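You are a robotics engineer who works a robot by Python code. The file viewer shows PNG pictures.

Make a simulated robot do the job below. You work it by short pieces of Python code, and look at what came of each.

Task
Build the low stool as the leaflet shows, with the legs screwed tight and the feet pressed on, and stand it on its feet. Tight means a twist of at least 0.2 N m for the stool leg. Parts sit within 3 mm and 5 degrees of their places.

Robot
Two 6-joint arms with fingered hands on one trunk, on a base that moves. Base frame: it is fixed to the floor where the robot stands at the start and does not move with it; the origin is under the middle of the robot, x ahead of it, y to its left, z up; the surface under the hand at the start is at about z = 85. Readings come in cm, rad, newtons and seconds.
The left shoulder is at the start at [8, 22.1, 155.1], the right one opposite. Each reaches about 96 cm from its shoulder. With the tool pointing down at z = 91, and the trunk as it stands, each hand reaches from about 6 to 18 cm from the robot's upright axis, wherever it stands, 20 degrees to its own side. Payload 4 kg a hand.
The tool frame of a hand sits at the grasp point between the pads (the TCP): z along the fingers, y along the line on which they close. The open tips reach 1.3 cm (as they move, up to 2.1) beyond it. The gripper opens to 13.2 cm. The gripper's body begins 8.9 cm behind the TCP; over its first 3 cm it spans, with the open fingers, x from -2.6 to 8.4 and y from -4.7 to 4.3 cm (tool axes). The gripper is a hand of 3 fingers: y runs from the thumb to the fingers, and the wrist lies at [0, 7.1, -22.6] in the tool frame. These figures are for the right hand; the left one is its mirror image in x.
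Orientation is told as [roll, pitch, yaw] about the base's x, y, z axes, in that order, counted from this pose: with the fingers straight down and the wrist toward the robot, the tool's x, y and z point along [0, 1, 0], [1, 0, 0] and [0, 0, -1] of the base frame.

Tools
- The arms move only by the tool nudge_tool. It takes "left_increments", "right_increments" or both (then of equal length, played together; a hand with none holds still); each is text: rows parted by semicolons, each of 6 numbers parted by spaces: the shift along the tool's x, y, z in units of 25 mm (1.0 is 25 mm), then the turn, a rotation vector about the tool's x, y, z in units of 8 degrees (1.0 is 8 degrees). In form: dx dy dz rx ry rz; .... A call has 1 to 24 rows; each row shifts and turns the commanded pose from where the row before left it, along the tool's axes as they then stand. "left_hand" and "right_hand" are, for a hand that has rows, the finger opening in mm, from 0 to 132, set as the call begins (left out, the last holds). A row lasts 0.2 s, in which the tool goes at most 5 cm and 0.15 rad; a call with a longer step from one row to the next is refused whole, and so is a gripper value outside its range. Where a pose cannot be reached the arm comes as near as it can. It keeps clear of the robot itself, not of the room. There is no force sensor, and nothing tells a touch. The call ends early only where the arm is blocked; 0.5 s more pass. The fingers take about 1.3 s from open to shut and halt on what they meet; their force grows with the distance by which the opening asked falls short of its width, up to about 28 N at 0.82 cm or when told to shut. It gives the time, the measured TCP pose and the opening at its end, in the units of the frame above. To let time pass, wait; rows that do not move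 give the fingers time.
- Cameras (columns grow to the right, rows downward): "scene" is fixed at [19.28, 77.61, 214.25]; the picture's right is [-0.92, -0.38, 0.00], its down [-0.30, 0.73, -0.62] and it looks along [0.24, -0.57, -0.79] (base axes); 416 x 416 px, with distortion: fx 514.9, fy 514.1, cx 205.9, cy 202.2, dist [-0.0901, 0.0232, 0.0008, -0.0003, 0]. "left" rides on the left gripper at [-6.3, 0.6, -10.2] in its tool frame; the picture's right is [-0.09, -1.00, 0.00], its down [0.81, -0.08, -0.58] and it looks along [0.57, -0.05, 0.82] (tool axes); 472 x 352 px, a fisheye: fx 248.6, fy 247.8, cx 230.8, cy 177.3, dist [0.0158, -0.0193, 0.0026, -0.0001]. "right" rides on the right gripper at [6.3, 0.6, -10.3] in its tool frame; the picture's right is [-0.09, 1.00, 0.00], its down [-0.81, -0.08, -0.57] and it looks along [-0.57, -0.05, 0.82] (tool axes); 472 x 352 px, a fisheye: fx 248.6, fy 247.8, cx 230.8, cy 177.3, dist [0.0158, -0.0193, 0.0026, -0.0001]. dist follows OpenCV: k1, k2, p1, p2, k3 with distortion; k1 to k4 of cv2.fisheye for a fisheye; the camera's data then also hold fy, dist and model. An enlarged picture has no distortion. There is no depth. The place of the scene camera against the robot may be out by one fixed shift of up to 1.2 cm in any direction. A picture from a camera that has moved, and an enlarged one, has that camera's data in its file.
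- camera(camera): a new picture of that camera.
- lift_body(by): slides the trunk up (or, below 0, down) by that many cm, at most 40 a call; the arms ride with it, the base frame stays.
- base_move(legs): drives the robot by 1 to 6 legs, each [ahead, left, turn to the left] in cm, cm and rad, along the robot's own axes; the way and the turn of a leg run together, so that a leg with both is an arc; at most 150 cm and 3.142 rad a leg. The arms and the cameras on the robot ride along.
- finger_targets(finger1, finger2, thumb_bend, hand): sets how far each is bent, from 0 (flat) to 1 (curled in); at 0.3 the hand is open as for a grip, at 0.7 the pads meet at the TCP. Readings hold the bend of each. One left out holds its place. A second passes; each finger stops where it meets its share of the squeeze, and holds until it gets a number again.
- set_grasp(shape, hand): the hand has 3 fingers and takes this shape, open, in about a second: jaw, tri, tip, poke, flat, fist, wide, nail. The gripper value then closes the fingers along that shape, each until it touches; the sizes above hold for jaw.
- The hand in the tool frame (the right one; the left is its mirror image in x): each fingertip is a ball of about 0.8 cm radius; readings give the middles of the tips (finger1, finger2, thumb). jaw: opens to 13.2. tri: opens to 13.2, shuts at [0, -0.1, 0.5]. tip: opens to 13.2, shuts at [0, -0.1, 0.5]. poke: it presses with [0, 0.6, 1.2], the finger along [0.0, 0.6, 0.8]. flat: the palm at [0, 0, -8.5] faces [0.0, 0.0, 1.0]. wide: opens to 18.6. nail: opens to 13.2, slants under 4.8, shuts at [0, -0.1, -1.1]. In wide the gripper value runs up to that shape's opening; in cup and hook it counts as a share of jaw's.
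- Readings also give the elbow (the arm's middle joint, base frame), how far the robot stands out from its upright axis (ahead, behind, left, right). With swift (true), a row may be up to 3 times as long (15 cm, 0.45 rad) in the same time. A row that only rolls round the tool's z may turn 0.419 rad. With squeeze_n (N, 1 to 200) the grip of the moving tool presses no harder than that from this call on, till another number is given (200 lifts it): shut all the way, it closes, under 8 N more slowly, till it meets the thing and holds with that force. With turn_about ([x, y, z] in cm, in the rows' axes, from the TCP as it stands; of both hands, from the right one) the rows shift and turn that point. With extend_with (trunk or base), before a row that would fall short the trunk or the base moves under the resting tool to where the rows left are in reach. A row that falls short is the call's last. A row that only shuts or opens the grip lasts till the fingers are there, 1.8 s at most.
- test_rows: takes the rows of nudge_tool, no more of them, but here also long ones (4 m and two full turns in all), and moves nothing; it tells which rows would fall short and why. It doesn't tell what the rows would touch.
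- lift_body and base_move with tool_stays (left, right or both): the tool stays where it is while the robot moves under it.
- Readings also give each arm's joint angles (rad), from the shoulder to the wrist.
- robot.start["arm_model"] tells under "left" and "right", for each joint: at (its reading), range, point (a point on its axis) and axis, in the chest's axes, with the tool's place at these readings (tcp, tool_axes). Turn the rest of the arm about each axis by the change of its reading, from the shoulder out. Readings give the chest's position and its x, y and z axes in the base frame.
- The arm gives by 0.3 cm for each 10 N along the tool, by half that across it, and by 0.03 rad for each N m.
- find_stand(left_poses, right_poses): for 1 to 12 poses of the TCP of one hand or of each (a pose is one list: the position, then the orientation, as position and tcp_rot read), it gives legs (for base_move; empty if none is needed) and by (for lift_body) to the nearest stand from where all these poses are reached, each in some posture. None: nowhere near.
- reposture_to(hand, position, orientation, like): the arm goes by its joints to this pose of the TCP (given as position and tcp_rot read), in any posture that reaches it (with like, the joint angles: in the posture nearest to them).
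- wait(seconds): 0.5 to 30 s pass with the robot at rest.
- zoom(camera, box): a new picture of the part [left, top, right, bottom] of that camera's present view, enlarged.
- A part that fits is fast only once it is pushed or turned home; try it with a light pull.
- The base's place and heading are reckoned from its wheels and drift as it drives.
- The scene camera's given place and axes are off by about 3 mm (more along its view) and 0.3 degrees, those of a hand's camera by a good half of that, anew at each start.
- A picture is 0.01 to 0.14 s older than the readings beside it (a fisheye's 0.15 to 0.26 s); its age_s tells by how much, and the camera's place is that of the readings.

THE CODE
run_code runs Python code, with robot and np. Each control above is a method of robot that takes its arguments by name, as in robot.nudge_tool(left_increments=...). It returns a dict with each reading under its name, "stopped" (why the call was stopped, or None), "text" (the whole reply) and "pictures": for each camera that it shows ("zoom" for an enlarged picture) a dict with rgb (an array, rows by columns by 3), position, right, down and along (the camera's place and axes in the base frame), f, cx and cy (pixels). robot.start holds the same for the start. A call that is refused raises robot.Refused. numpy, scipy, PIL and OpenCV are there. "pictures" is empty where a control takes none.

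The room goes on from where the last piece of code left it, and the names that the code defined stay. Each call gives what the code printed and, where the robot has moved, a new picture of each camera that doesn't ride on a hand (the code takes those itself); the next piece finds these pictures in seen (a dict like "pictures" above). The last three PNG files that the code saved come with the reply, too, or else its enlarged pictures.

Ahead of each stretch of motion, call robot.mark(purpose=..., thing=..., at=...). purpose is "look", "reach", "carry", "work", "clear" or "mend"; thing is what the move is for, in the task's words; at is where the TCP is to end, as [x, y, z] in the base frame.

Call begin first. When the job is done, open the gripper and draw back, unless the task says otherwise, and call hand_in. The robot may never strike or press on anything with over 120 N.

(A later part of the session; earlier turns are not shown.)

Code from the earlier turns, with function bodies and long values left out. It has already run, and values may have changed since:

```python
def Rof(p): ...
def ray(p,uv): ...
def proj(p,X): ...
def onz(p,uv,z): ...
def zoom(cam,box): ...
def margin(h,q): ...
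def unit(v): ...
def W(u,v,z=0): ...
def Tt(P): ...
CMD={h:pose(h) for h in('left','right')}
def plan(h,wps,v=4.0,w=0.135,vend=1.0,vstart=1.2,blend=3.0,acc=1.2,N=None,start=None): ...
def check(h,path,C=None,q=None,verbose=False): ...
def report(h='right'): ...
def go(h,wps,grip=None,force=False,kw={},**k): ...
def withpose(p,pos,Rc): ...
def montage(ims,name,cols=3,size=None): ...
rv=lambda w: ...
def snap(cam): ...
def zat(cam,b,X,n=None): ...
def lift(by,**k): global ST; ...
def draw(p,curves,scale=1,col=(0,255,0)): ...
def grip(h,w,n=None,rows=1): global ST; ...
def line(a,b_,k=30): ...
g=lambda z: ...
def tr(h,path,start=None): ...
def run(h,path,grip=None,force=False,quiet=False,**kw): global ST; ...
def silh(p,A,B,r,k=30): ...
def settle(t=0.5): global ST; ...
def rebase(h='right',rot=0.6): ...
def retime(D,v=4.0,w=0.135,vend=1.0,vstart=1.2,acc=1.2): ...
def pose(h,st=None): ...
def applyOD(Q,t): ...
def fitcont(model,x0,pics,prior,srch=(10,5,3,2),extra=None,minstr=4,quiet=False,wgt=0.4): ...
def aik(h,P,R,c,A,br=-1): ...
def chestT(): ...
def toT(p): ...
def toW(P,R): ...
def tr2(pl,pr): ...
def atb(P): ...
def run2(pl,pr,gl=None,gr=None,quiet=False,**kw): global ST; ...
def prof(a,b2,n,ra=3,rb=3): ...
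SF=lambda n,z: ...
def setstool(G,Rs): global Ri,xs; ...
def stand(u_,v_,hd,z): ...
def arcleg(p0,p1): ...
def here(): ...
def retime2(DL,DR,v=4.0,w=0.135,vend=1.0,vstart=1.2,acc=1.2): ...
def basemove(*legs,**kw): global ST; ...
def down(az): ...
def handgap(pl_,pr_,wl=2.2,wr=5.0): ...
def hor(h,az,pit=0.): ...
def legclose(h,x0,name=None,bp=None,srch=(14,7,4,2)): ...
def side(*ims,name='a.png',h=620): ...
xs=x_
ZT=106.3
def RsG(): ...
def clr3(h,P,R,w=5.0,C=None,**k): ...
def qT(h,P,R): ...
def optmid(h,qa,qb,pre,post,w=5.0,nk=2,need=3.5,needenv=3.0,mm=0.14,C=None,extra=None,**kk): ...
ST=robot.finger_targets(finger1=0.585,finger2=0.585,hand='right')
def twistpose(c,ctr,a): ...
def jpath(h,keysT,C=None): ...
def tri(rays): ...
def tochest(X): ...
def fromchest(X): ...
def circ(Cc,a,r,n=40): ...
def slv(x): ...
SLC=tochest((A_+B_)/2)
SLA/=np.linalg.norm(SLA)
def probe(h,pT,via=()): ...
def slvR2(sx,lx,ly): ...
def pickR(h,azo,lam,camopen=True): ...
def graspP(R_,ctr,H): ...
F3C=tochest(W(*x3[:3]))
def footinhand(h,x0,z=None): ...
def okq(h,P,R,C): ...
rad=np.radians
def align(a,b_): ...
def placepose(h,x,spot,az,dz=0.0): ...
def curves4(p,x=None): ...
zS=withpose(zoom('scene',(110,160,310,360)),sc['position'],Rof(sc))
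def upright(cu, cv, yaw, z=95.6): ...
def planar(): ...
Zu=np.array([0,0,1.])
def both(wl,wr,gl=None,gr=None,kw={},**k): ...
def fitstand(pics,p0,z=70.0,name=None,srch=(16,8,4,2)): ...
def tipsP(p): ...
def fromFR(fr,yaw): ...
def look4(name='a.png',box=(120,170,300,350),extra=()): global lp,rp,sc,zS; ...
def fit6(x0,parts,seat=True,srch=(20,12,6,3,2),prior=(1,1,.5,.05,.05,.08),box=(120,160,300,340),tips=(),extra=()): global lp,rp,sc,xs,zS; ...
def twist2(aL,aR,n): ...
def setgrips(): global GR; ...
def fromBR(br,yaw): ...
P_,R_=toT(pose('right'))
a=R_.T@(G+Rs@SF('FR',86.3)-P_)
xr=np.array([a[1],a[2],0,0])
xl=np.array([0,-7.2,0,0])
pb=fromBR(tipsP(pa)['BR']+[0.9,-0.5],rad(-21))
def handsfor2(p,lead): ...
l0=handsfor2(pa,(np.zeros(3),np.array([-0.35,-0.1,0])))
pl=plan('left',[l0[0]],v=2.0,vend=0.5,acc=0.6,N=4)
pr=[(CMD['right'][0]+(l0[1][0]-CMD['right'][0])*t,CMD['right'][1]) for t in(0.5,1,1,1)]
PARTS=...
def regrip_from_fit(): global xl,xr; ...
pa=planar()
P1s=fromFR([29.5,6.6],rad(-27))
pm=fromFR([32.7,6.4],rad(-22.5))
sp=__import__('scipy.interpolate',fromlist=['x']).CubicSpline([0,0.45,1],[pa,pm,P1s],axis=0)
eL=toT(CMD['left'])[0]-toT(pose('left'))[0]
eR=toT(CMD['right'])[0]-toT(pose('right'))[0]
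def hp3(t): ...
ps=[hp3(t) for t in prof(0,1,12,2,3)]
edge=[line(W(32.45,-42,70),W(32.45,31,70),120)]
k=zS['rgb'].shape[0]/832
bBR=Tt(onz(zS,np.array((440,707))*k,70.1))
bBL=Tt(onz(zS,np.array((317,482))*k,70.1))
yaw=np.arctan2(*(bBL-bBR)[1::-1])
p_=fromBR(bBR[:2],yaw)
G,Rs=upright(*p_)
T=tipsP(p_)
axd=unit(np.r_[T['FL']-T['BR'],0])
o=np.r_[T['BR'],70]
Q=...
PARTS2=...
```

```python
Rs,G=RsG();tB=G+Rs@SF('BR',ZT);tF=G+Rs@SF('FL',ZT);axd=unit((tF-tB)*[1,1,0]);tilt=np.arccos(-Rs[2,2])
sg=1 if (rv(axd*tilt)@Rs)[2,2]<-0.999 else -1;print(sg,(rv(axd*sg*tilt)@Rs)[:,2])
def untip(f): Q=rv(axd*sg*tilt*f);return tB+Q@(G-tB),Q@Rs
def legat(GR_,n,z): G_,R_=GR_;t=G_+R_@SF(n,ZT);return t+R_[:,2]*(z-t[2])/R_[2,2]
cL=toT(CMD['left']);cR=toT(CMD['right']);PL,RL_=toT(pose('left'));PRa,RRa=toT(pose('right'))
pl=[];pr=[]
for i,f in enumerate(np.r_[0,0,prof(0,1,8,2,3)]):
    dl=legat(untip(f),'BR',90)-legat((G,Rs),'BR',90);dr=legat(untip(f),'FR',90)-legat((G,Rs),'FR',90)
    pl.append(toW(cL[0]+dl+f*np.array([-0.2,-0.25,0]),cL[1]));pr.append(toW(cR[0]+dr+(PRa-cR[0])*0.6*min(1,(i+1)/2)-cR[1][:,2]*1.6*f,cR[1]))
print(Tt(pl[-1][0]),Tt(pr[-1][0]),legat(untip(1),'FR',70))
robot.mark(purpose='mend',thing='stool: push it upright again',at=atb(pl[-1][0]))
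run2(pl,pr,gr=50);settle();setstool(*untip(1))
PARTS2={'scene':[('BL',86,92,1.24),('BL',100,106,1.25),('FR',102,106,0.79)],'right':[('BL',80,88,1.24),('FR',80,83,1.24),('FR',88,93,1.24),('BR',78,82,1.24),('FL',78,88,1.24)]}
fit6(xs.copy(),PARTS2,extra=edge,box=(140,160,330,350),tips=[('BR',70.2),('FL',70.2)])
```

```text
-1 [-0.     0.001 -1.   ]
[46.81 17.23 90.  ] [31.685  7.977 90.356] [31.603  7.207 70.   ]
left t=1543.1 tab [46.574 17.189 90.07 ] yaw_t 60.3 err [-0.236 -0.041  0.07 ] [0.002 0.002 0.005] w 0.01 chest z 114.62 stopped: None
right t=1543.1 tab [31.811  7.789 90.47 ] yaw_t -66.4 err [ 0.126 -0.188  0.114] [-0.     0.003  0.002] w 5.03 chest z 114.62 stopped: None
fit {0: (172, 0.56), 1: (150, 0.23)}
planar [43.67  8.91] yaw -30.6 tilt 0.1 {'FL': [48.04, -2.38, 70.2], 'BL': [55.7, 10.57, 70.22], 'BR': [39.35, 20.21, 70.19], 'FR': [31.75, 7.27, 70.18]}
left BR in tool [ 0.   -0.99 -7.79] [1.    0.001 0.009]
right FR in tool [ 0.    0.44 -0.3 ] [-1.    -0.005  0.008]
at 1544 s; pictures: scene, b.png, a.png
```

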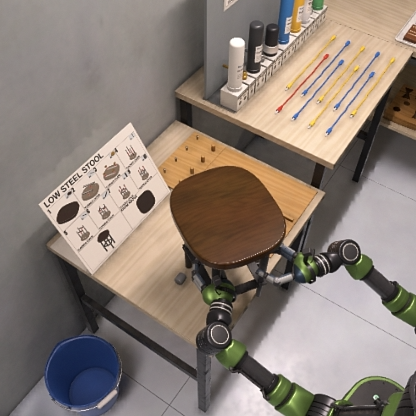

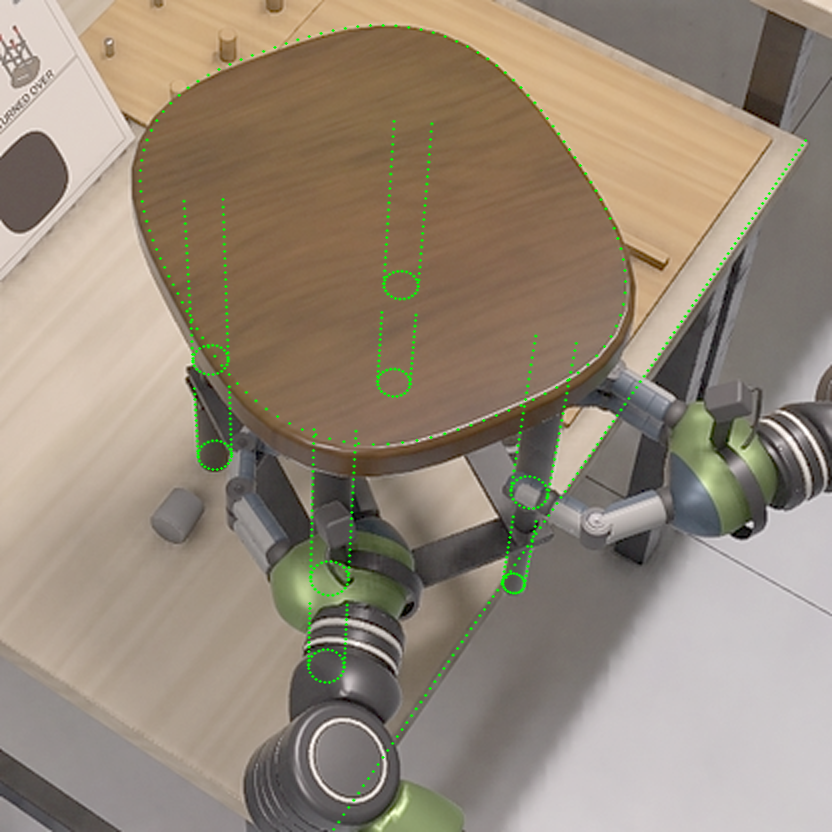

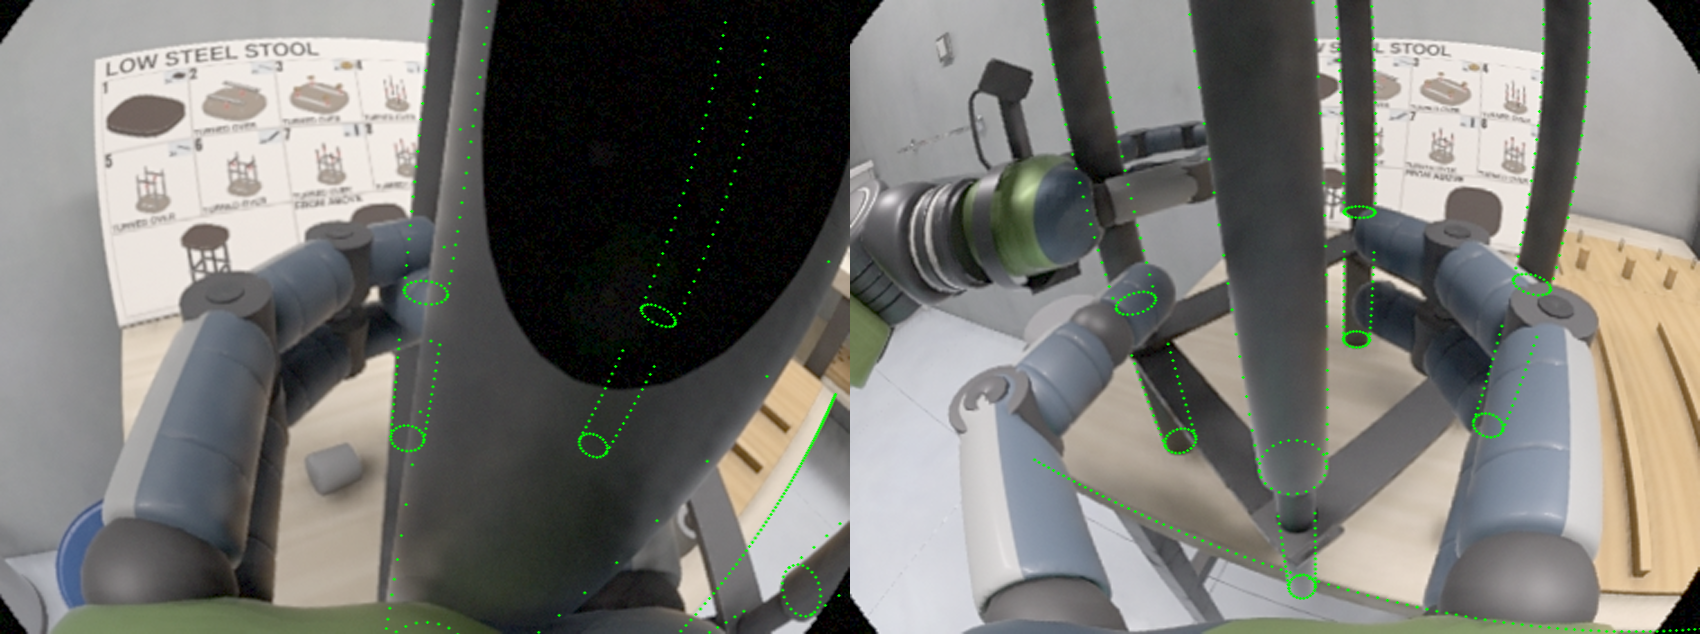

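```python
Rs,G=RsG();pa=planar();Ta=tipsP(pa);cL=toT(CMD['left']);cR=toT(CMD['right']);eR=toT(pose('right'))[0]-cR[0]
RRn=hor('right',rad(12));gR=np.r_[Ta['FR'],85.2]+RRn[:,2]*0.05-np.r_[eR[:2],0]*0.7
robot.mark(purpose='mend',thing='stool: bring its FR leg over the table edge for the sleeve',at=atb(W(30,8.4,85.2)))
go('right',[toW(gR,RRn)],v=1.8,vend=0.4,acc=0.6,kw=dict(quiet=True));grip('right',0,rows=3)
cR=toT(CMD['right']);pb=fromBR(Ta['BR'],pa[2]-rad(7.5));print(tipsP(pb));pl=[];pr=[]
for t in prof(0,1,7,2,2):
    d=tipsP(fromBR(Ta['BR'],pa[2]-rad(7.5)*t))['FR']-Ta['FR'];ld=min(1,2.5*t)
    pr.append(toW(cR[0]+np.r_[d,0]+ld*np.array([-0.7,0.35,0.1]),cR[1]));pl.append(toW(cL[0]+ld*np.array([0.3,0.08,0]),cL[1]))
run2(pl,pr);settle();setstool(*upright(*pb,95.8))
PARTS2={'scene':[('BL',88,92,1.24),('BL',100,106,1.25),('FR',102,106,0.79)],'right':[('BL',83,90,1.24),('FR',85,88,1.24),('FL',82,90,1.24)]}
fit6(xs.copy(),PARTS2,extra=edge,box=(140,160,330,350),tips=[('BR',70.2),('FL',70.2)])
```

```text
right t=1547.0 tab [31.855  7.448 85.42 ] yaw_t -78.0 err [0.19  0.024 0.22 ] [-0.003  0.002  0.   ] w 1.95 chest z 114.62 stopped: None
[[1.2, 1.46, 0.51], [-1.24, 1.38, 0.47], [-0.02, -1.67, 0.18]] [0.66, 0.66, 0.64]
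{'FL': array([44.962, -3.331]), 'BL': array([54.262,  8.501]), 'BR': array([39.333, 20.207]), 'FR': array([30.083,  8.389])}
left t=1548.7 tab [46.759 17.272 90.07 ] yaw_t 60.4 err [-0.351 -0.038  0.07 ] [0.002 0.007 0.006] w 0.01 chest z 114.59 stopped: None
right t=1548.7 tab [30.076  8.599 85.49 ] yaw_t -78.7 err [ 0.733 -0.282  0.19 ] [-0.002 -0.001 -0.012] w 1.81 chest z 114.59 stopped: None
fit {0: (161, 0.55), 1: (87, 0.28)}
planar [41.95  8.45] yaw -39.1 tilt 0.4 {'FL': [44.75, -3.34, 70.2], 'BL': [54.23, 8.34, 70.28], 'BR': [39.49, 20.29, 70.19], 'FR': [30.06, 8.62, 70.11]}
left BR in tool [ 0.   -1.05 -7.93] [1.    0.007 0.016]
right FR in tool [ 0.   -0.03 -0.12] [-1.    -0.002  0.007]
at 1549 s; pictures: scene, b.png, a.png
```

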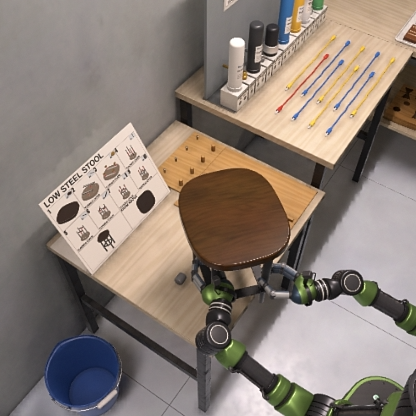

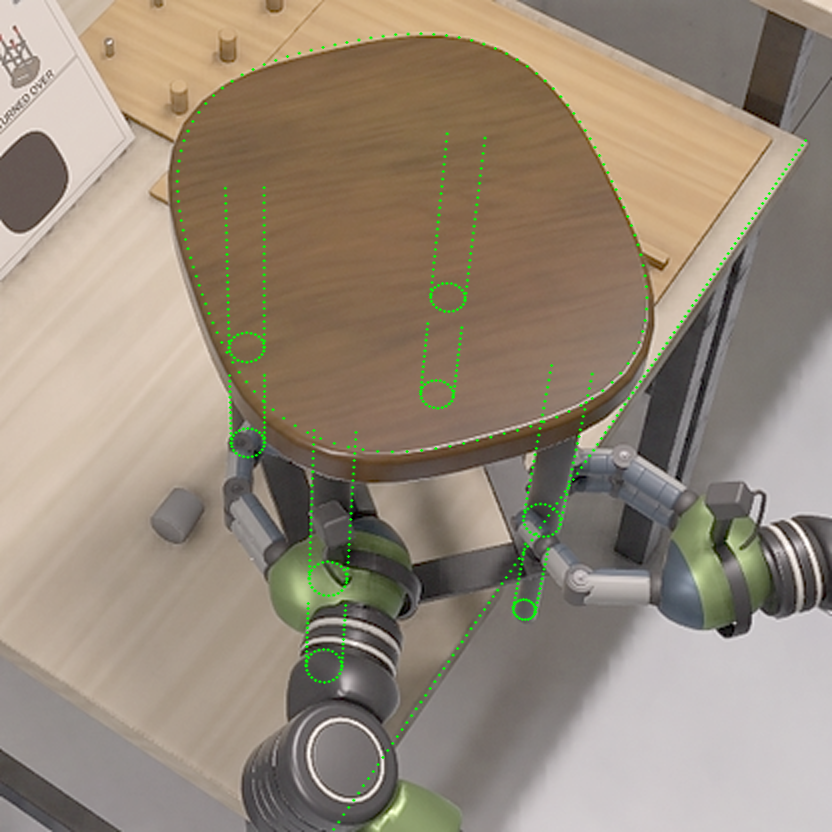

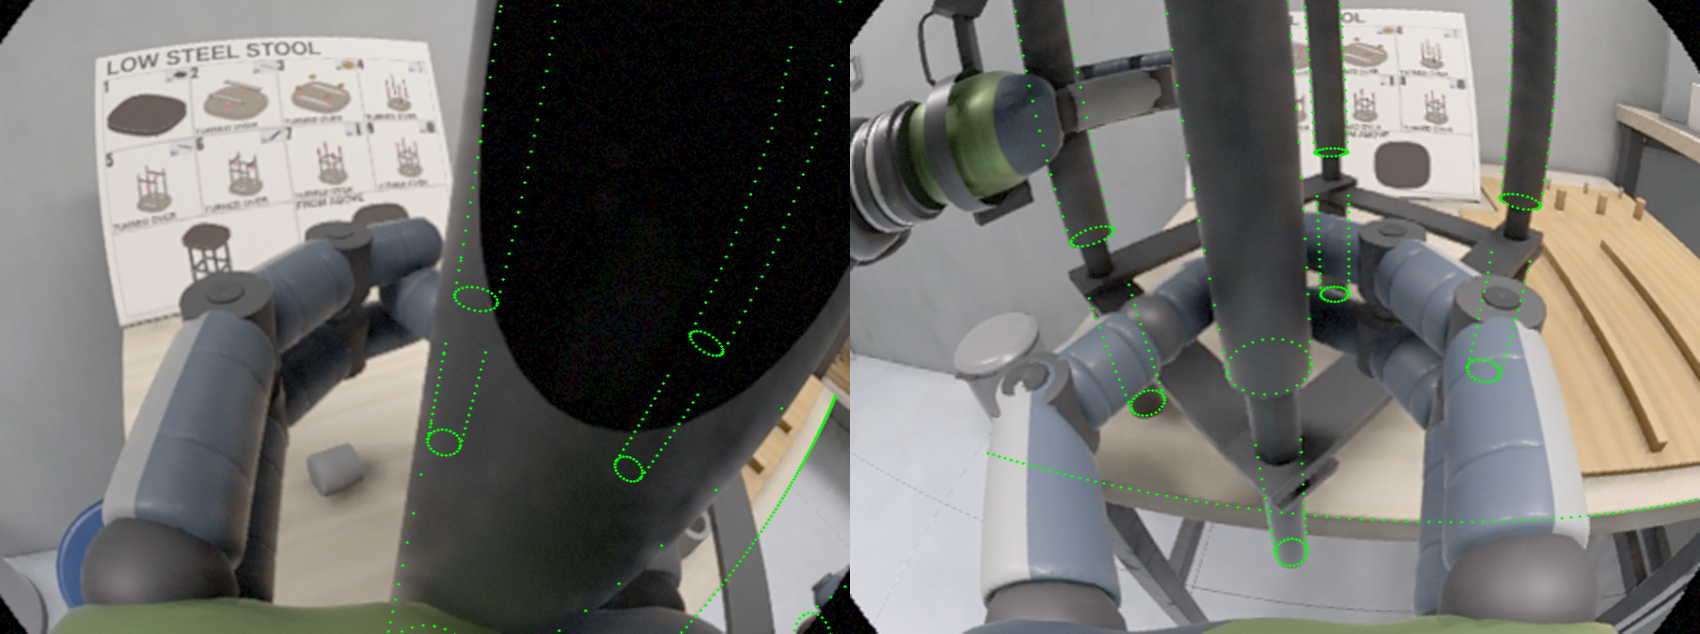

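```python
BZ={('FL','FR'):(95.8,98.0),('BL','BR'):(95.8,95.8),('FL','BL'):(96.4,96.4),('FR','BR'):(98.6,96.4)}
C=chestT();cR=toT(CMD['right']);eR=toT(pose('right'))[0]-cR[0]
Rg=slvR2(1,0,-7);Pg=Tt(fromchest(SLC));print(Pg)
k1=(Tt(fromchest([34,-14,44])),slvR2(1,-5,-12));k2=(Tt(fromchest([20,-9.5,37])),slvR2(1,-5,-6));k3=(Pg+np.array([0,0,6.]),Rg)
p0=(cR[0]+eR*0.7,cR[1]);CMDsave=CMD['right'];CMD['right']=toW(*p0)
DR,QR=jpath('right',[(p0[0]-p0[1][:,2]*3.5,p0[1]),(p0[0]-p0[1][:,2]*8+[0,-1,-4],p0[1]@rv([0,0.2,0])),qT('right',*k1),qT('right',*k2),k3]);CMD['right']=CMDsave
for i in list(range(0,300,25))+[299]: 
    p=toT(DR[i]);print(Tt(DR[i][0]).round(1),clr3('right',*p,5),tochest(W(*aik('right',*p,*C)[1])).round(0),round(handgap(toT(pose('left')),p,1,5),1))
pr=[toW(*p0)]*2+retime(DR,w=0.14);print(len(pr),tr('right',pr))
```

```text
[-21.488  -0.141  26.63 ]
[29.8  8.7 85.4] (1.1, 13.4, 0.6) [ 10. -21.  77.] 8.5
[24.2  7.8 82.8] (3.9, 12.7, 0.52) [  4. -23.  77.] 13.2
[22.1  6.9 82.4] (6.1, 13.5, 0.59) [  2. -24.  77.] 15.0
[22.3  5.7 79.8] (5.2, 11.5, 0.65) [  1. -24.  77.] 17.0
[22.5  5.6 73.4] (6.1, 8.1, 0.73) [  2. -24.  77.] 20.6
[21.1  5.  64.3] (9.7, 8.9, 0.81) [  3. -23.  77.] 27.5
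[16.8  2.6 54.6] (15.4, 15.5, 0.87) [  3. -23.  77.] 32.8
[10.3 -1.6 47.6] (20.4, 17.9, 0.72) [  4. -22.  77.] 38.1
[ 4.4 -5.3 44.5] (24.4, 21.9, 0.61) [  5. -22.  77.] 39.1
[ 1.7 -6.8 44. ] (25.1, 22.6, 0.56) [  5. -22.  77.] 39.7
[-4.3 -2.1 40.1] (30.0, 29.5, 0.81) [  0. -24.  78.] 42.1
[-12.8   0.2  36.4] (39.6, 34.9, 0.68) [ -5. -28.  80.] 48.7
[-21.5  -0.1  32.6] (44.8, 31.1, 0.58) [ -7. -32.  81.] 57.8
30 (True, 'every row is in reach')
at 1549 s; pictures: scene
```

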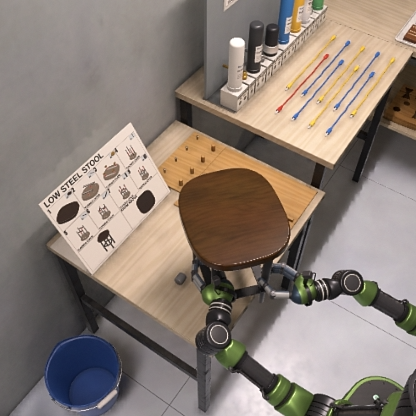

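```python
robot.mark(purpose='clear',thing='stool leg FR',at=atb(pr[4][0]))
run('right',[toW(*p0)]*2,grip=50);report('left')
xr,i2=legclose('right',[0,-0.1,0,0]);print(xr)
if abs(xr[0])<0.6 and -0.8<xr[1]<0.9:
    robot.mark(purpose='reach',thing='sleeve on the base top',at=atb(W(*Pg)))
    run('right',pr[2:]);settle();report('left')
    rp=snap('right');A_=fromchest(SLC+4.8*SLA);B_=fromchest(SLC-4.8*SLA)
    side(draw(dict(rp,rgb=g(rp)),silh(rp,A_,B_,1.25,20)+[circ(A_,unit(A_-B_),1.25),circ(fromchest(F3C),Zu,1.5)],2.2),name='a.png',h=770)
```

```text
right t=1550.7 tab [29.976  8.695 85.69 ] yaw_t -78.0 err [0.127 0.014 0.257] [-0.001 -0.    -0.001] w 4.96 chest z 114.66 stopped: None
left t=1550.7 tab [46.771 17.265 90.09 ] yaw_t 60.5 err [-0.339 -0.045  0.09 ] [0.001 0.003 0.008] w 0.01 chest z 114.66 stopped: None
fit {0: (88, 0.23)}
right leg in hand y,z,slopes [-0.057 -0.001  0.001 -0.01 ]
[-0.057 -0.001  0.001 -0.01 ]
right t=1557.5 tab [-21.311  -0.396  32.54 ] yaw_t -108.1 err [ 0.177 -0.255 -0.09 ] [-0.004 -0.002  0.001] w 4.93 chest z 114.57 stopped: None
left t=1558.0 tab [46.796 17.251 90.09 ] yaw_t 60.4 err [-0.314 -0.059  0.09 ] [0.    0.002 0.006] w 0.01 chest z 114.57 stopped: None
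at 1558 s; pictures: scene, a.png
```

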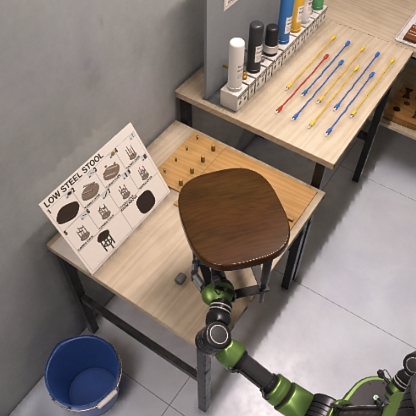

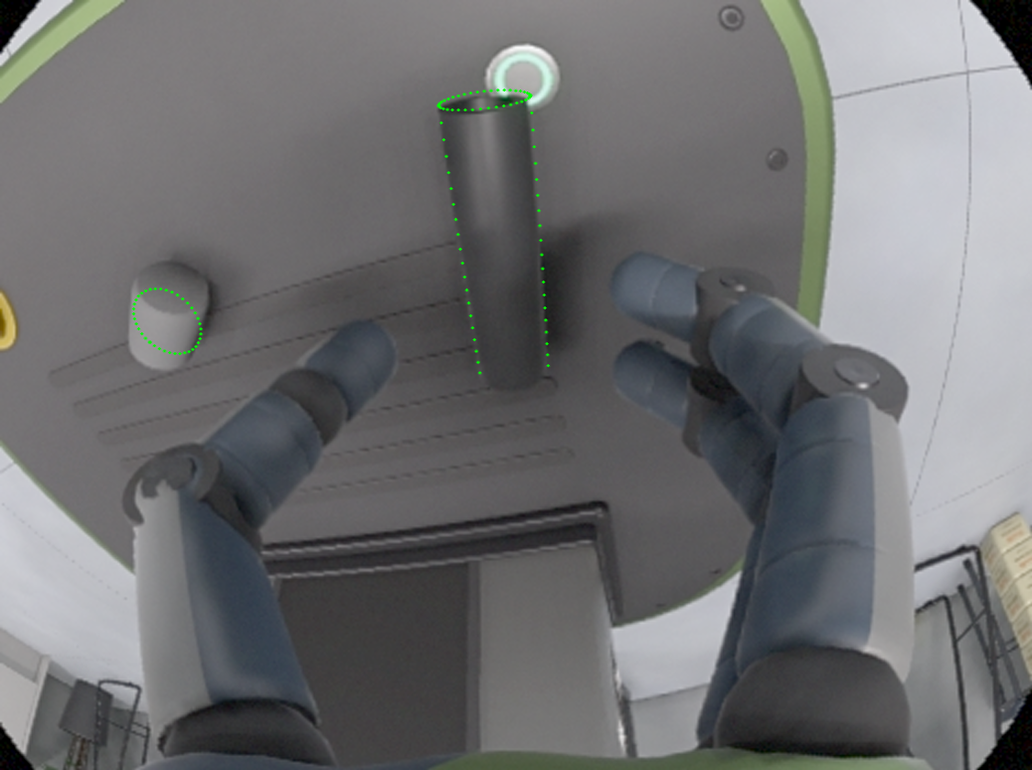

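```python
za=zat('right',rp,A_,79);zb=zat('right',rp,B_,79);d_=A_-B_;x0=np.r_[(A_+B_)/2,np.arctan2(d_[1],d_[0])]
def model(x,k):
    A,B,a=slv(x)
    return silh(za,A,A-2.5*a,1.25,20)+[circ(A,a,1.25)] if k==0 else silh(zb,B+3.2*a,B,1.25,20)
xsl=fitcont(model,x0,[za,zb],np.array([.5,.5,.15,.1]),srch=(14,6,3,2),minstr=1.5);A_,B_,a_=slv(xsl);print(tochest(A_),tochest(B_))
x_=Tt(a_);Rg=np.c_[x_,np.cross([0,0,-1.],x_),[0,0,-1.]]@rv([0,rad(-8),0]);Pg=Tt((A_+B_)/2)-Rg[:,2]*0.4;Pg[2]=Tt(A_)[2]+0.52
e=toT(pose('right'))[0]-toT(CMD['right'])[0]
for dz in(0,0.1,0.2,0.3,0.4,0.6):
    pth=plan('right',[toW(Pg-0.8*e+[0,0,2.5],Rg),toW(Pg-0.8*e*[1,1,0]+[0,0,dz],Rg)],v=2.0,vend=0.3,acc=0.5,blend=1.0);ok,t=tr('right',pth)
    if ok: break
print(dz,ok,t[:150]);run('right',pth,grip=42);settle();report('right');print(tochest(pose('right')[0]),ST['right_fingertips'])
rp=snap('right');side(g(rp),name='a.png',h=600)
```

```text
fit {0: (68, 0.38), 1: (40, 0.22)}
[ 14.682 -12.157  26.579] [  5.18  -10.792  26.579]
0.4 True every row is in reach
right t=1559.5 tab [-21.702  -0.08   27.63 ] yaw_t -108.1 err [ 0.298 -0.038  0.131] [-0.007 -0.003 -0.001] w 4.2 chest z 114.57 stopped: None
right t=1560.0 tab [-21.687  -0.097  27.62 ] yaw_t -108.1 err [ 0.313 -0.054  0.121] [-0.006 -0.006 -0.001] w 4.2 chest z 114.57 stopped: None
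[ 10.113 -11.313  27.62 ] [[1.19, 2.89, 0.4], [-1.24, 2.87, 0.5], [0.02, -2.91, 0.32]]
at 1560 s; pictures: scene, a.png
```

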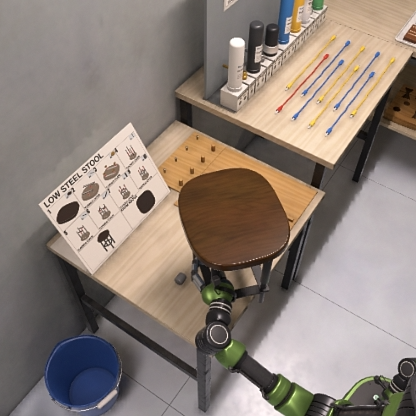

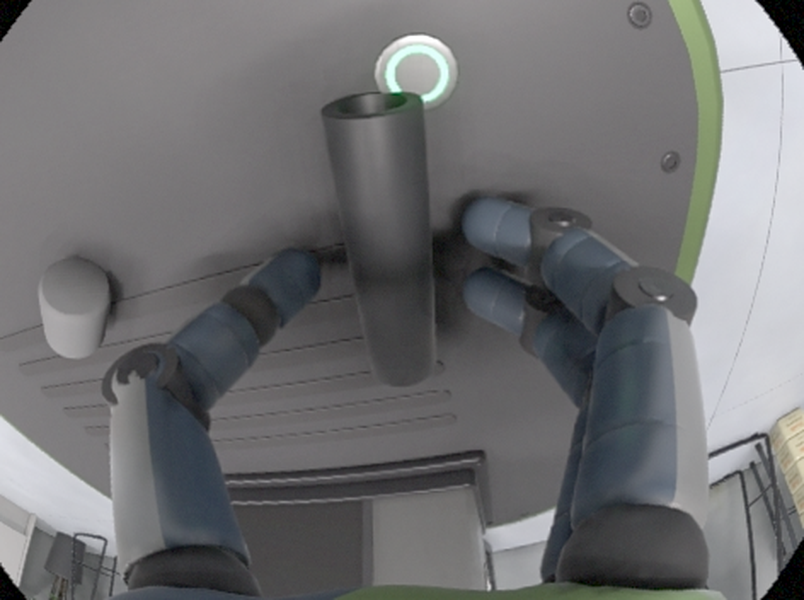

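```python
import inspect
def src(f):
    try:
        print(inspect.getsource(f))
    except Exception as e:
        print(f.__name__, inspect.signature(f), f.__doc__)
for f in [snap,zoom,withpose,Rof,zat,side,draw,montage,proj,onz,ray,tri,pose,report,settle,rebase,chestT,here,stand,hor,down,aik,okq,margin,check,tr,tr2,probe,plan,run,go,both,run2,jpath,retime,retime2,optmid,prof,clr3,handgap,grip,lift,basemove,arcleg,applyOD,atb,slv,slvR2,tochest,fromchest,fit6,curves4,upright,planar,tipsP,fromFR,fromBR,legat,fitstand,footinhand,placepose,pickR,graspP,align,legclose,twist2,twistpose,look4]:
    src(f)
```

```text
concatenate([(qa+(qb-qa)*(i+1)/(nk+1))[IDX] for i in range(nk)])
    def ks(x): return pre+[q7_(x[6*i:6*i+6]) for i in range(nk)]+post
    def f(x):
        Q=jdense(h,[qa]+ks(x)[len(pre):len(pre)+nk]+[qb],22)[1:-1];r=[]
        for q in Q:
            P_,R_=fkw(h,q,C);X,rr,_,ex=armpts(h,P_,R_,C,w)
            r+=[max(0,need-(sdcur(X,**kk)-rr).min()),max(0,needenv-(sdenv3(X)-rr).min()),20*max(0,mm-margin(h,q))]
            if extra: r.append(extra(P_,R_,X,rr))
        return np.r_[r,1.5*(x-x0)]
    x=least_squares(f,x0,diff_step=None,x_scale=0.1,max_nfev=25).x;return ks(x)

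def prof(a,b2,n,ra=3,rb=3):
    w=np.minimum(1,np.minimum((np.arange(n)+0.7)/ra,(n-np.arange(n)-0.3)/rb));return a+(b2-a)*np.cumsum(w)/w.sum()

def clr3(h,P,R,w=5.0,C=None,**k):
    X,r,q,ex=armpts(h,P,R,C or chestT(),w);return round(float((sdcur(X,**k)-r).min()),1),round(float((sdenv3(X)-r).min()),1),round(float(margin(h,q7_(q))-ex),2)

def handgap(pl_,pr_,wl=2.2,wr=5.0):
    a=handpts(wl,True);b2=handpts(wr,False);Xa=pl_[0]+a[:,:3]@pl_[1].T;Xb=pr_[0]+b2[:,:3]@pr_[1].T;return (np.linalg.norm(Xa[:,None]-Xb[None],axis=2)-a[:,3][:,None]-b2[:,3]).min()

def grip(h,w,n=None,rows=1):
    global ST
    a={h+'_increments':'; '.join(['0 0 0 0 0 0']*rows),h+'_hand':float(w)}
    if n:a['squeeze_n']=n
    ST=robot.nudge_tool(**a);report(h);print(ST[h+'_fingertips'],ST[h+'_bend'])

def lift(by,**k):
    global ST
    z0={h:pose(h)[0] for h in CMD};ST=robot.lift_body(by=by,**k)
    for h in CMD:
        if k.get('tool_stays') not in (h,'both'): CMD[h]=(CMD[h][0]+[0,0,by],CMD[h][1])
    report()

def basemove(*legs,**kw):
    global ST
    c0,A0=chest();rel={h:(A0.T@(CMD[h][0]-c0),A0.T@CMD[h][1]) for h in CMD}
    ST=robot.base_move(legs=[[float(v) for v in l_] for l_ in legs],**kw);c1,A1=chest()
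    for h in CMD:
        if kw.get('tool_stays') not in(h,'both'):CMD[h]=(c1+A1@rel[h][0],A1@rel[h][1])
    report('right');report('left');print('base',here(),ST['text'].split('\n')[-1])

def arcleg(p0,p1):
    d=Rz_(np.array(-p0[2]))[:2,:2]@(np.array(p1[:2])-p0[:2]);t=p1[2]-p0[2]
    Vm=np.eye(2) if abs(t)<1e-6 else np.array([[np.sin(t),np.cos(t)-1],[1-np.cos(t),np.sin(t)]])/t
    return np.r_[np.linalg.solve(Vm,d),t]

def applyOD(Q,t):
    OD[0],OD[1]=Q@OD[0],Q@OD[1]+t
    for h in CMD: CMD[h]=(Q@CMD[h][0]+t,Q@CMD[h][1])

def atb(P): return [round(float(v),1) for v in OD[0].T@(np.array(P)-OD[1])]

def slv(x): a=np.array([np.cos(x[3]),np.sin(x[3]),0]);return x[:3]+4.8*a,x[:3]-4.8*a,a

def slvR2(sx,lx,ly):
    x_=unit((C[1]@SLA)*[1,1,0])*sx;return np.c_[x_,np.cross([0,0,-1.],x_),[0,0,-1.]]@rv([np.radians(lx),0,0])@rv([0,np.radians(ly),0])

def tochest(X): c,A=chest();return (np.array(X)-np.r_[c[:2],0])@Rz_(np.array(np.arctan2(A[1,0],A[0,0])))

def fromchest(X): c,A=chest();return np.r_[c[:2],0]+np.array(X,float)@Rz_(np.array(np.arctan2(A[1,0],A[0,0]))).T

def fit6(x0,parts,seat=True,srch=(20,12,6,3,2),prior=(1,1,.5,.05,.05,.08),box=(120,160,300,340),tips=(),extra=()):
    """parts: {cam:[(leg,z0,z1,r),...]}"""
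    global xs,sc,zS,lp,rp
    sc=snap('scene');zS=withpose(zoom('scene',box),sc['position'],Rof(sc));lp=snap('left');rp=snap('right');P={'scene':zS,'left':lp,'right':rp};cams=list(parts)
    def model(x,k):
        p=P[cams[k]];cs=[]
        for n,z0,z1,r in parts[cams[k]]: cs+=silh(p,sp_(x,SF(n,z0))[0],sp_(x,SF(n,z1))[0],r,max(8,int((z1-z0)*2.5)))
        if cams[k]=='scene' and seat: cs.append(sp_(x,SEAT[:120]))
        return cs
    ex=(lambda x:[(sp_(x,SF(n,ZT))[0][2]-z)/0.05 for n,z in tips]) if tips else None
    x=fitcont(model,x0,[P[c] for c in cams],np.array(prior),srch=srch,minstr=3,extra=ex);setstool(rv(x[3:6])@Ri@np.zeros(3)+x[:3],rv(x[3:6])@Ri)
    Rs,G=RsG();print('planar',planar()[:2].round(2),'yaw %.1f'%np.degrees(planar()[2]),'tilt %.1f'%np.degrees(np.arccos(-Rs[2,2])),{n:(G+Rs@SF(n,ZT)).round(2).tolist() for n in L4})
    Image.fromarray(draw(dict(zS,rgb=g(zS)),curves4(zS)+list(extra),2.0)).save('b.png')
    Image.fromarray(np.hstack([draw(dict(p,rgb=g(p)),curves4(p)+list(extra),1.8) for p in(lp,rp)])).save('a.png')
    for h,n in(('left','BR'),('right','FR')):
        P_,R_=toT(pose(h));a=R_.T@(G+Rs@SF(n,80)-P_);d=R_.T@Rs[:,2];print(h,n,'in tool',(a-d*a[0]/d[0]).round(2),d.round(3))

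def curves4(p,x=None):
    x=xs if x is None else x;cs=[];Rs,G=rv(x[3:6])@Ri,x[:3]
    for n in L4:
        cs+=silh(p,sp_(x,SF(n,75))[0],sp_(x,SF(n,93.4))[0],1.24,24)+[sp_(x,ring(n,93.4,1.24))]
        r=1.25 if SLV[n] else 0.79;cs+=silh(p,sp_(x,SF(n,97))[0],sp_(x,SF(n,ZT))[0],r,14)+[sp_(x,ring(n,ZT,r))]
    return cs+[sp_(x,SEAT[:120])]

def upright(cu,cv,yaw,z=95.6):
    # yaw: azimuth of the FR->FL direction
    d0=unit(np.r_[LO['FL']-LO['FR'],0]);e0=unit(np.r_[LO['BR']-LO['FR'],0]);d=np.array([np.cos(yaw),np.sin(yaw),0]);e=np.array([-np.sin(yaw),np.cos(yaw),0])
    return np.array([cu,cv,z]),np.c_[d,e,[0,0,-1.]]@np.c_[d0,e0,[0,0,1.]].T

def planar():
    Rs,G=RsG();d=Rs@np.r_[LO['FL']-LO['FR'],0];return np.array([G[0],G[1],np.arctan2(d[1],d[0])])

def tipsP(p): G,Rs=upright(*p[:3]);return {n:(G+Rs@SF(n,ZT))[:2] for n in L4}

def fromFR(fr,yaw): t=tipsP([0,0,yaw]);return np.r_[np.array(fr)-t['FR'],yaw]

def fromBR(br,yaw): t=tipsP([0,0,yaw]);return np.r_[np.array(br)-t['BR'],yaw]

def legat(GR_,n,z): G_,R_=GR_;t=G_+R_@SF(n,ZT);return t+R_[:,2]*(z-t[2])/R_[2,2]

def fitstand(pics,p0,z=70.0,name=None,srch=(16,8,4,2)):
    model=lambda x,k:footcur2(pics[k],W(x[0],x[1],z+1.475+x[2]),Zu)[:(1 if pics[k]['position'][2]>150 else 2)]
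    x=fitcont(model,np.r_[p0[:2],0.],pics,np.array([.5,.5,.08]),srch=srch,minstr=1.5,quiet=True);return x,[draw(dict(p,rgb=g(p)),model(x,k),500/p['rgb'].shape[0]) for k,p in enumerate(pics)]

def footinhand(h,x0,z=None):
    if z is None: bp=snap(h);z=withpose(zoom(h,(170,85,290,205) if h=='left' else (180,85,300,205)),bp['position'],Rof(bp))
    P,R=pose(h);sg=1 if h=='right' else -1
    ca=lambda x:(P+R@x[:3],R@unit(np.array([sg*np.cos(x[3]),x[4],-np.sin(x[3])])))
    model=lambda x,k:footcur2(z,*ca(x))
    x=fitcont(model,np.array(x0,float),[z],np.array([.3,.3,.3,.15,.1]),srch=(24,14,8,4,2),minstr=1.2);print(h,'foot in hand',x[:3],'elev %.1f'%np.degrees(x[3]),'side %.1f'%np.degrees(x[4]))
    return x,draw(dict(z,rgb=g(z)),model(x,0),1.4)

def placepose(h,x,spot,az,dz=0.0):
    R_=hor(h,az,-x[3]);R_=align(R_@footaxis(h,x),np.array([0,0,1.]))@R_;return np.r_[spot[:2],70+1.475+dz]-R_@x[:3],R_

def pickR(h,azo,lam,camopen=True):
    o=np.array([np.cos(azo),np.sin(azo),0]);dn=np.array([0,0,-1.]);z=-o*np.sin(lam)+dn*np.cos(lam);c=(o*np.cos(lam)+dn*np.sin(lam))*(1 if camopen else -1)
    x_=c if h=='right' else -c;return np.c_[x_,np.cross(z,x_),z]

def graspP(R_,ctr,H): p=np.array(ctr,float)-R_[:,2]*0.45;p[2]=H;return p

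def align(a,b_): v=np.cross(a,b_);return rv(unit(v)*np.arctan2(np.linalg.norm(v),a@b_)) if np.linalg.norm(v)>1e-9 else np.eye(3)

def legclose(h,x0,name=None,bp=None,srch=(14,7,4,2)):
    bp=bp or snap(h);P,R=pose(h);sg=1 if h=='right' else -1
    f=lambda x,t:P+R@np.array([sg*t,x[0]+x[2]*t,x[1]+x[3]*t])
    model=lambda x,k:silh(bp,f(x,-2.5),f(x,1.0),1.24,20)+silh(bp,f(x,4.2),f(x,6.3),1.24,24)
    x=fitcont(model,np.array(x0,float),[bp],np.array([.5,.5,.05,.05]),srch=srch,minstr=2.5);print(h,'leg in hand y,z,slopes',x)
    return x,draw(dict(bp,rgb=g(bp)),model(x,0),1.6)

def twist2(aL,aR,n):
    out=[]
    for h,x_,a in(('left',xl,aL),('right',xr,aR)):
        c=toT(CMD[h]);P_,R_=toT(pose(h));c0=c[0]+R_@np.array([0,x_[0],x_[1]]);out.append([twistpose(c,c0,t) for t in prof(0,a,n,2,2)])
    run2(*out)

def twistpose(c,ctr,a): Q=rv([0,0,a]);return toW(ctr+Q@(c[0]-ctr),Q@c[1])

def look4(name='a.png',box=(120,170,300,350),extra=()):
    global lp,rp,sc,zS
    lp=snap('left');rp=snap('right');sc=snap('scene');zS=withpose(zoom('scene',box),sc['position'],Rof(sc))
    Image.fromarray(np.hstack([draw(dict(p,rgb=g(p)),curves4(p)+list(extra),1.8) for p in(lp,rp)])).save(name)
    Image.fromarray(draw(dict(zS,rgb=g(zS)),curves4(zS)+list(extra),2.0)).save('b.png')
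at 1560 s; pictures: none, as the robot has not moved
```

```python
rp=snap('right');sc=snap('scene');lp=snap('left')
P,R=toT(pose('right'));print(tochest(P),R)
print(ST['right_fingertips'],ST['right_width'])
A_w,B_w=fromchest([14.68,-12.16,26.58]),fromchest([5.18,-10.79,26.58])
print(A_,B_,SLC,SLA)
for dz in (0.2,0.35,0.5,0.7):
    Pc,Rc=toT(CMD['right']);print(dz,probe('right',(Pc-[0,0,dz],Rc)))
side(g(rp),g(sc),g(lp),name='a.png',h=520)
print(ST['text'])
```

```text
[ 11.368 -15.67   27.62 ] [[ 0.942 -0.31  -0.126]
 [-0.308 -0.951  0.037]
 [-0.132  0.004 -0.991]]
[[1.19, 2.89, 0.4], [-1.24, 2.87, 0.5], [0.02, -2.91, 0.32]] 4.2
[-17.315   1.932  26.579] [-25.629   6.731  26.579] [ 10.028 -11.504  26.63 ] [ 0.989 -0.145  0.   ]
0.2 every row is in reach
0.35 every row is in reach
0.5 right hand would fall short: row 1 (row 1: the arm would meet the robot's body; short by 0.5 cm and 0.0 rad; no clear posture reaches the last pose from here; it does with the base 0.0 cm ahead and 20.0 to the left and the trunk moved by -15.0; with extend_with the robot looks for a place from which the rows are in reach)
0.7 right hand would fall short: row 1 (row 1: the arm would meet the robot's body; short by 0.6 cm and 0.0 rad; no clear posture reaches the last pose from here; it does with the base 0.0 cm ahead and 20.0 to the left and the trunk moved by -15.0; with extend_with the robot looks for a place from which the rows are in reach)
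clock: 1560.0
left_position: [51.15, 2.07, 90.09]
left_tcp_rot: [-1.566, 0.002, 0.779]
left_width: 0.01
left_shape: jaw
left_bend: [0.74, 0.74, 0.76]
left_fingertips: [[-1.23, -0.01, 0.28], [1.2, 0.04, 0.24], [0.01, -0.06, -0.02]]
left_joint angles: [0.199, 0.33, 0.0, 1.644, 1.436, -1.269, 0.429]
left_elbow: [8.37, 31.1, 80.53]
right_position: [-19.47, 3.96, 27.62]
right_tcp_rot: [-0.132, -0.004, -2.161]
right_width: 4.2
right_shape: jaw
right_bend: [0.57, 0.57, 0.57]
right_fingertips: [[1.19, 2.89, 0.4], [-1.24, 2.87, 0.5], [0.02, -2.91, 0.32]]
right_joint angles: [-0.667, -0.452, 0.0, 1.122, 1.26, -0.571, 1.358]
right_elbow: [-38.62, -7.32, 79.1]
trunk travel left (down, up): [-40.1, 43.9]
robot x, y, heading: [-23.65, 18.83, -0.452]
stands out: [75.9, 29.0, 37.6, 38.3]
chest position: [-23.71, 18.53, 114.57]
chest axes: [[0.9021, -0.4316, -0.0005], [0.4316, 0.9021, 0.0003], [0.0003, -0.0004, 1.0]]
at 1560 s; pictures: scene, a.png
```

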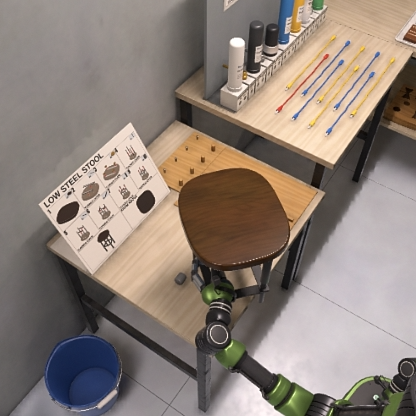

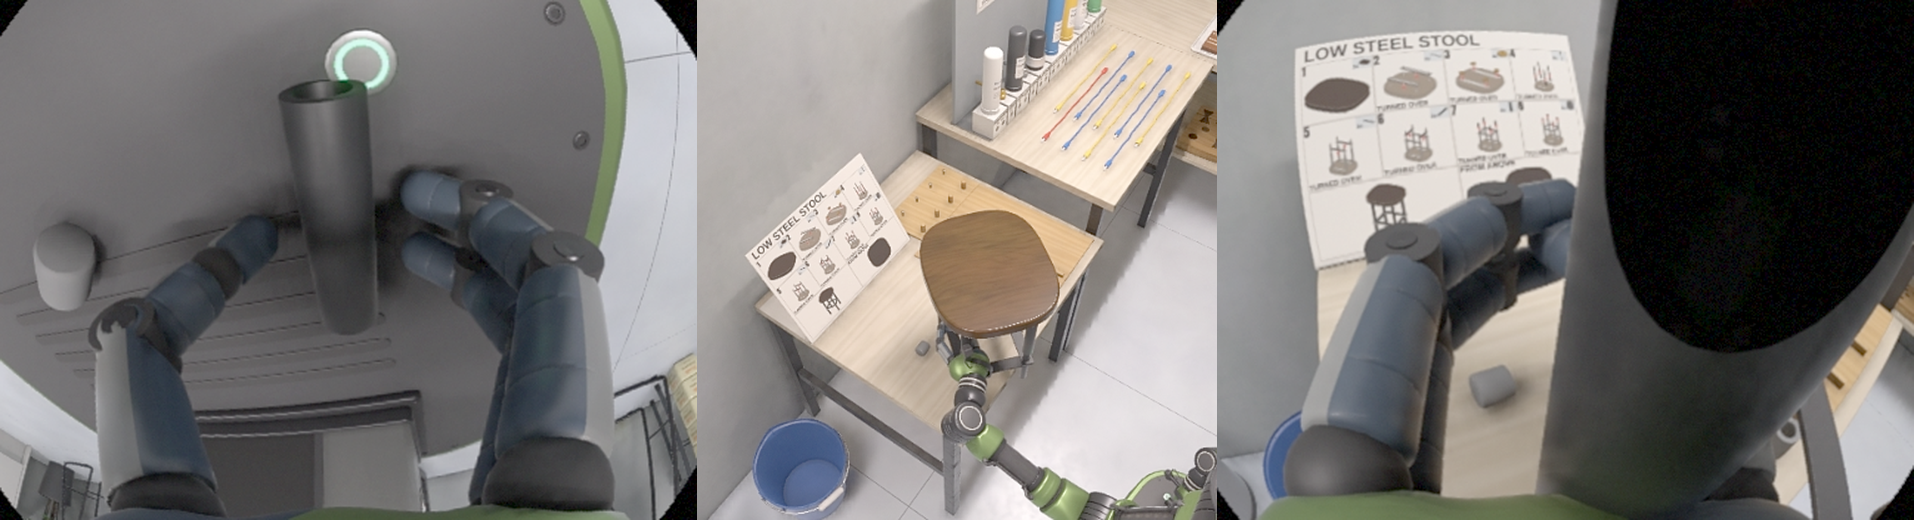

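```python
Pc,Rc=toT(CMD['right'])
for dz in (0.38,0.41,0.44):
    print(dz,probe('right',(Pc-[0,0,dz],Rc))[:40])
dz=max([d for d in (0.35,0.38,0.41) if probe('right',(Pc-[0,0,d],Rc)).startswith('every')])
tgt=toW(Pc-[0,0,dz],Rc)
robot.mark(purpose='reach',thing='sleeve',at=atb(tgt[0]))
run('right',[tgt])
grip('right',0,n=16)
settle()
rp=snap('right');side(g(rp),name='a.png',h=700);print(tochest(pose('right')[0]),ST['right_width'],ST['right_fingertips'],ST['left_width'])
```

```text
0.38 every row is in reach
0.41 right hand would fall short: row 1 (row 
0.44 right hand would fall short: row 1 (row 
right t=1560.3 tab [-21.687  -0.097  27.62 ] yaw_t -108.1 err [ 0.313 -0.054  0.501] [-0.006 -0.006 -0.001] w 4.2 chest z 114.57 stopped: None
clock: 1560.3
left_position: [51.15, 2.07, 90.09]
left_tcp_rot: [-1.566, 0.002, 0.779]
left_width: 0.01
left_shape: jaw
left_bend: [0.74, 0.74, 0.76]
left_fingertips: [[-1.23, -0.01, 0.28], [1.2, 0.04, 0.24], [0.01, -0.06, -0.02]]
left_joint angles: [0.199, 0.33, 0.0, 1.644, 1.436, -1.269, 0.428]
left_elbow: [8.37, 31.1, 80.53]
right_position: [-19.47, 3.96, 27.62]
right_tcp_rot: [-0.132, -0.004, -2.161]
right_width: 4.2
right_shape: jaw
right_bend: [0.57, 0.57, 0.57]
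right_fingertips: [[1.19, 2.89, 0.4], [-1.24, 2.87, 0.5], [0.02, -2.91, 0.32]]
right_joint angles: [-0.667, -0.452, 0.0, 1.122, 1.26, -0.571, 1.358]
right_elbow: [-38.62, -7.32, 79.1]
right hand out of reach, approached as far as the arm can: row 1 (row 1: the arm would meet the robot's body; short by 0.4 cm and 0.0 rad)
right joints allow a turn about the tool's z of: [0.349, 0.0]
trunk travel left (down, up): [-40.1, 43.9]
robot x, y, heading: [-23.65, 18.83, -0.452]
stands out: [75.9, 29.0, 37.6, 38.3]
chest position: [-23.71, 18.53, 114.57]
chest axes: [[0.9021, -0.4316, -0.0005], [0.4316, 0.9021, 0.0003], [0.0003, -0.0004, 1.0]]
Traceback (most recent call last):
  File "code605", line 7, in <module>
    run('right',[tgt])
    ~~~^^^^^^^^^^^^^^^
  File "code69", line 19, in run
    report(h);print(ST['text']);CMD[h]=pose(h);raise RuntimeError('stopped')
                                               ^^^^^^^^^^^^^^^^^^^^^^^^^^^^^
RuntimeError: stopped
at 1560 s; pictures: scene
```

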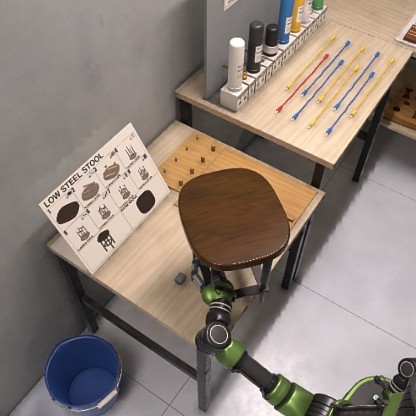

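```python
Pm,Rm=toT(pose('right'))
CMD['right']=toW(Pc,Rc)
for dz in (0.1,0.2,0.25,0.3,0.33,0.36,0.4,0.45,0.5):
    print(dz,probe('right',(Pc-[0,0,dz],Rc))[:110])
print(tochest(pose('right')[0]))
A_t,B_t=A_,B_
tips=np.array(ST['right_fingertips'])@Rm.T+Pm
print(tips)
print(Rm.T@(A_-Pm),Rm.T@(B_-Pm))
```

```text
0.1 every row is in reach
0.2 every row is in reach
0.25 every row is in reach
0.3 every row is in reach
0.33 every row is in reach
0.36 right hand would fall short: row 1 (row 1: the arm would meet the robot's body; short by 0.3 cm and 0.0 rad; n
0.4 right hand would fall short: row 1 (row 1: the arm would meet the robot's body; short by 0.4 cm and 0.0 rad; n
0.45 right hand would fall short: row 1 (row 1: the arm would meet the robot's body; short by 0.4 cm and 0.0 rad; n
0.5 right hand would fall short: row 1 (row 1: the arm would meet the robot's body; short by 0.5 cm and 0.0 rad; n
[ 10.113 -11.313  27.62 ]
[[-21.512  -3.196  27.078]
 [-23.808  -2.425  27.299]
 [-20.806   2.676  27.289]]
[ 3.632 -3.289  0.555] [-5.68  -5.273  1.783]
at 1560 s; pictures: scene
```

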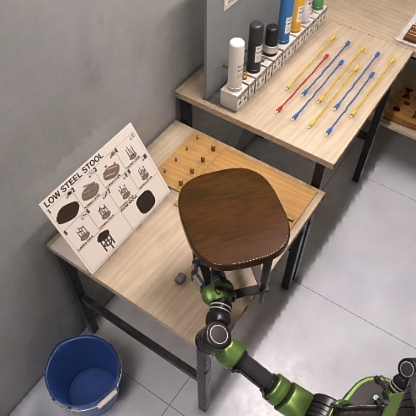

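```python
tgt=toW(Pc-[0,0,0.27],Rc)
robot.mark(purpose='reach',thing='sleeve',at=atb(tgt[0]))
try:
    run('right',[tgt])
    grip('right',0,n=16)
    settle()
except Exception as e:
    print('EXC',e)
rp=snap('right');side(g(rp),name='a.png',h=700);print(tochest(pose('right')[0]),ST['right_width'],ST['right_fingertips'],ST['left_width'])
```

```text
right t=1560.6 tab [-21.687  -0.097  27.62 ] yaw_t -108.1 err [ 0.313 -0.054  0.391] [-0.006 -0.006 -0.001] w 4.2 chest z 114.57 stopped: None
right t=1562.2 tab [-21.713  -0.26   27.62 ] yaw_t -108.0 err [ 0.286 -0.218  0.391] [-0.007 -0.004  0.001] w 1.97 chest z 114.57 stopped: None
[[1.28, 1.76, 0.47], [-1.22, 1.65, 0.48], [0.0, -1.83, 0.26]] [0.65, 0.65, 0.64]
[ 10.119 -11.465  27.63 ] 1.97 [[1.28, 1.76, 0.47], [-1.22, 1.65, 0.48], [0.0, -1.83, 0.26]] 0.01
at 1563 s; pictures: scene, a.png
```

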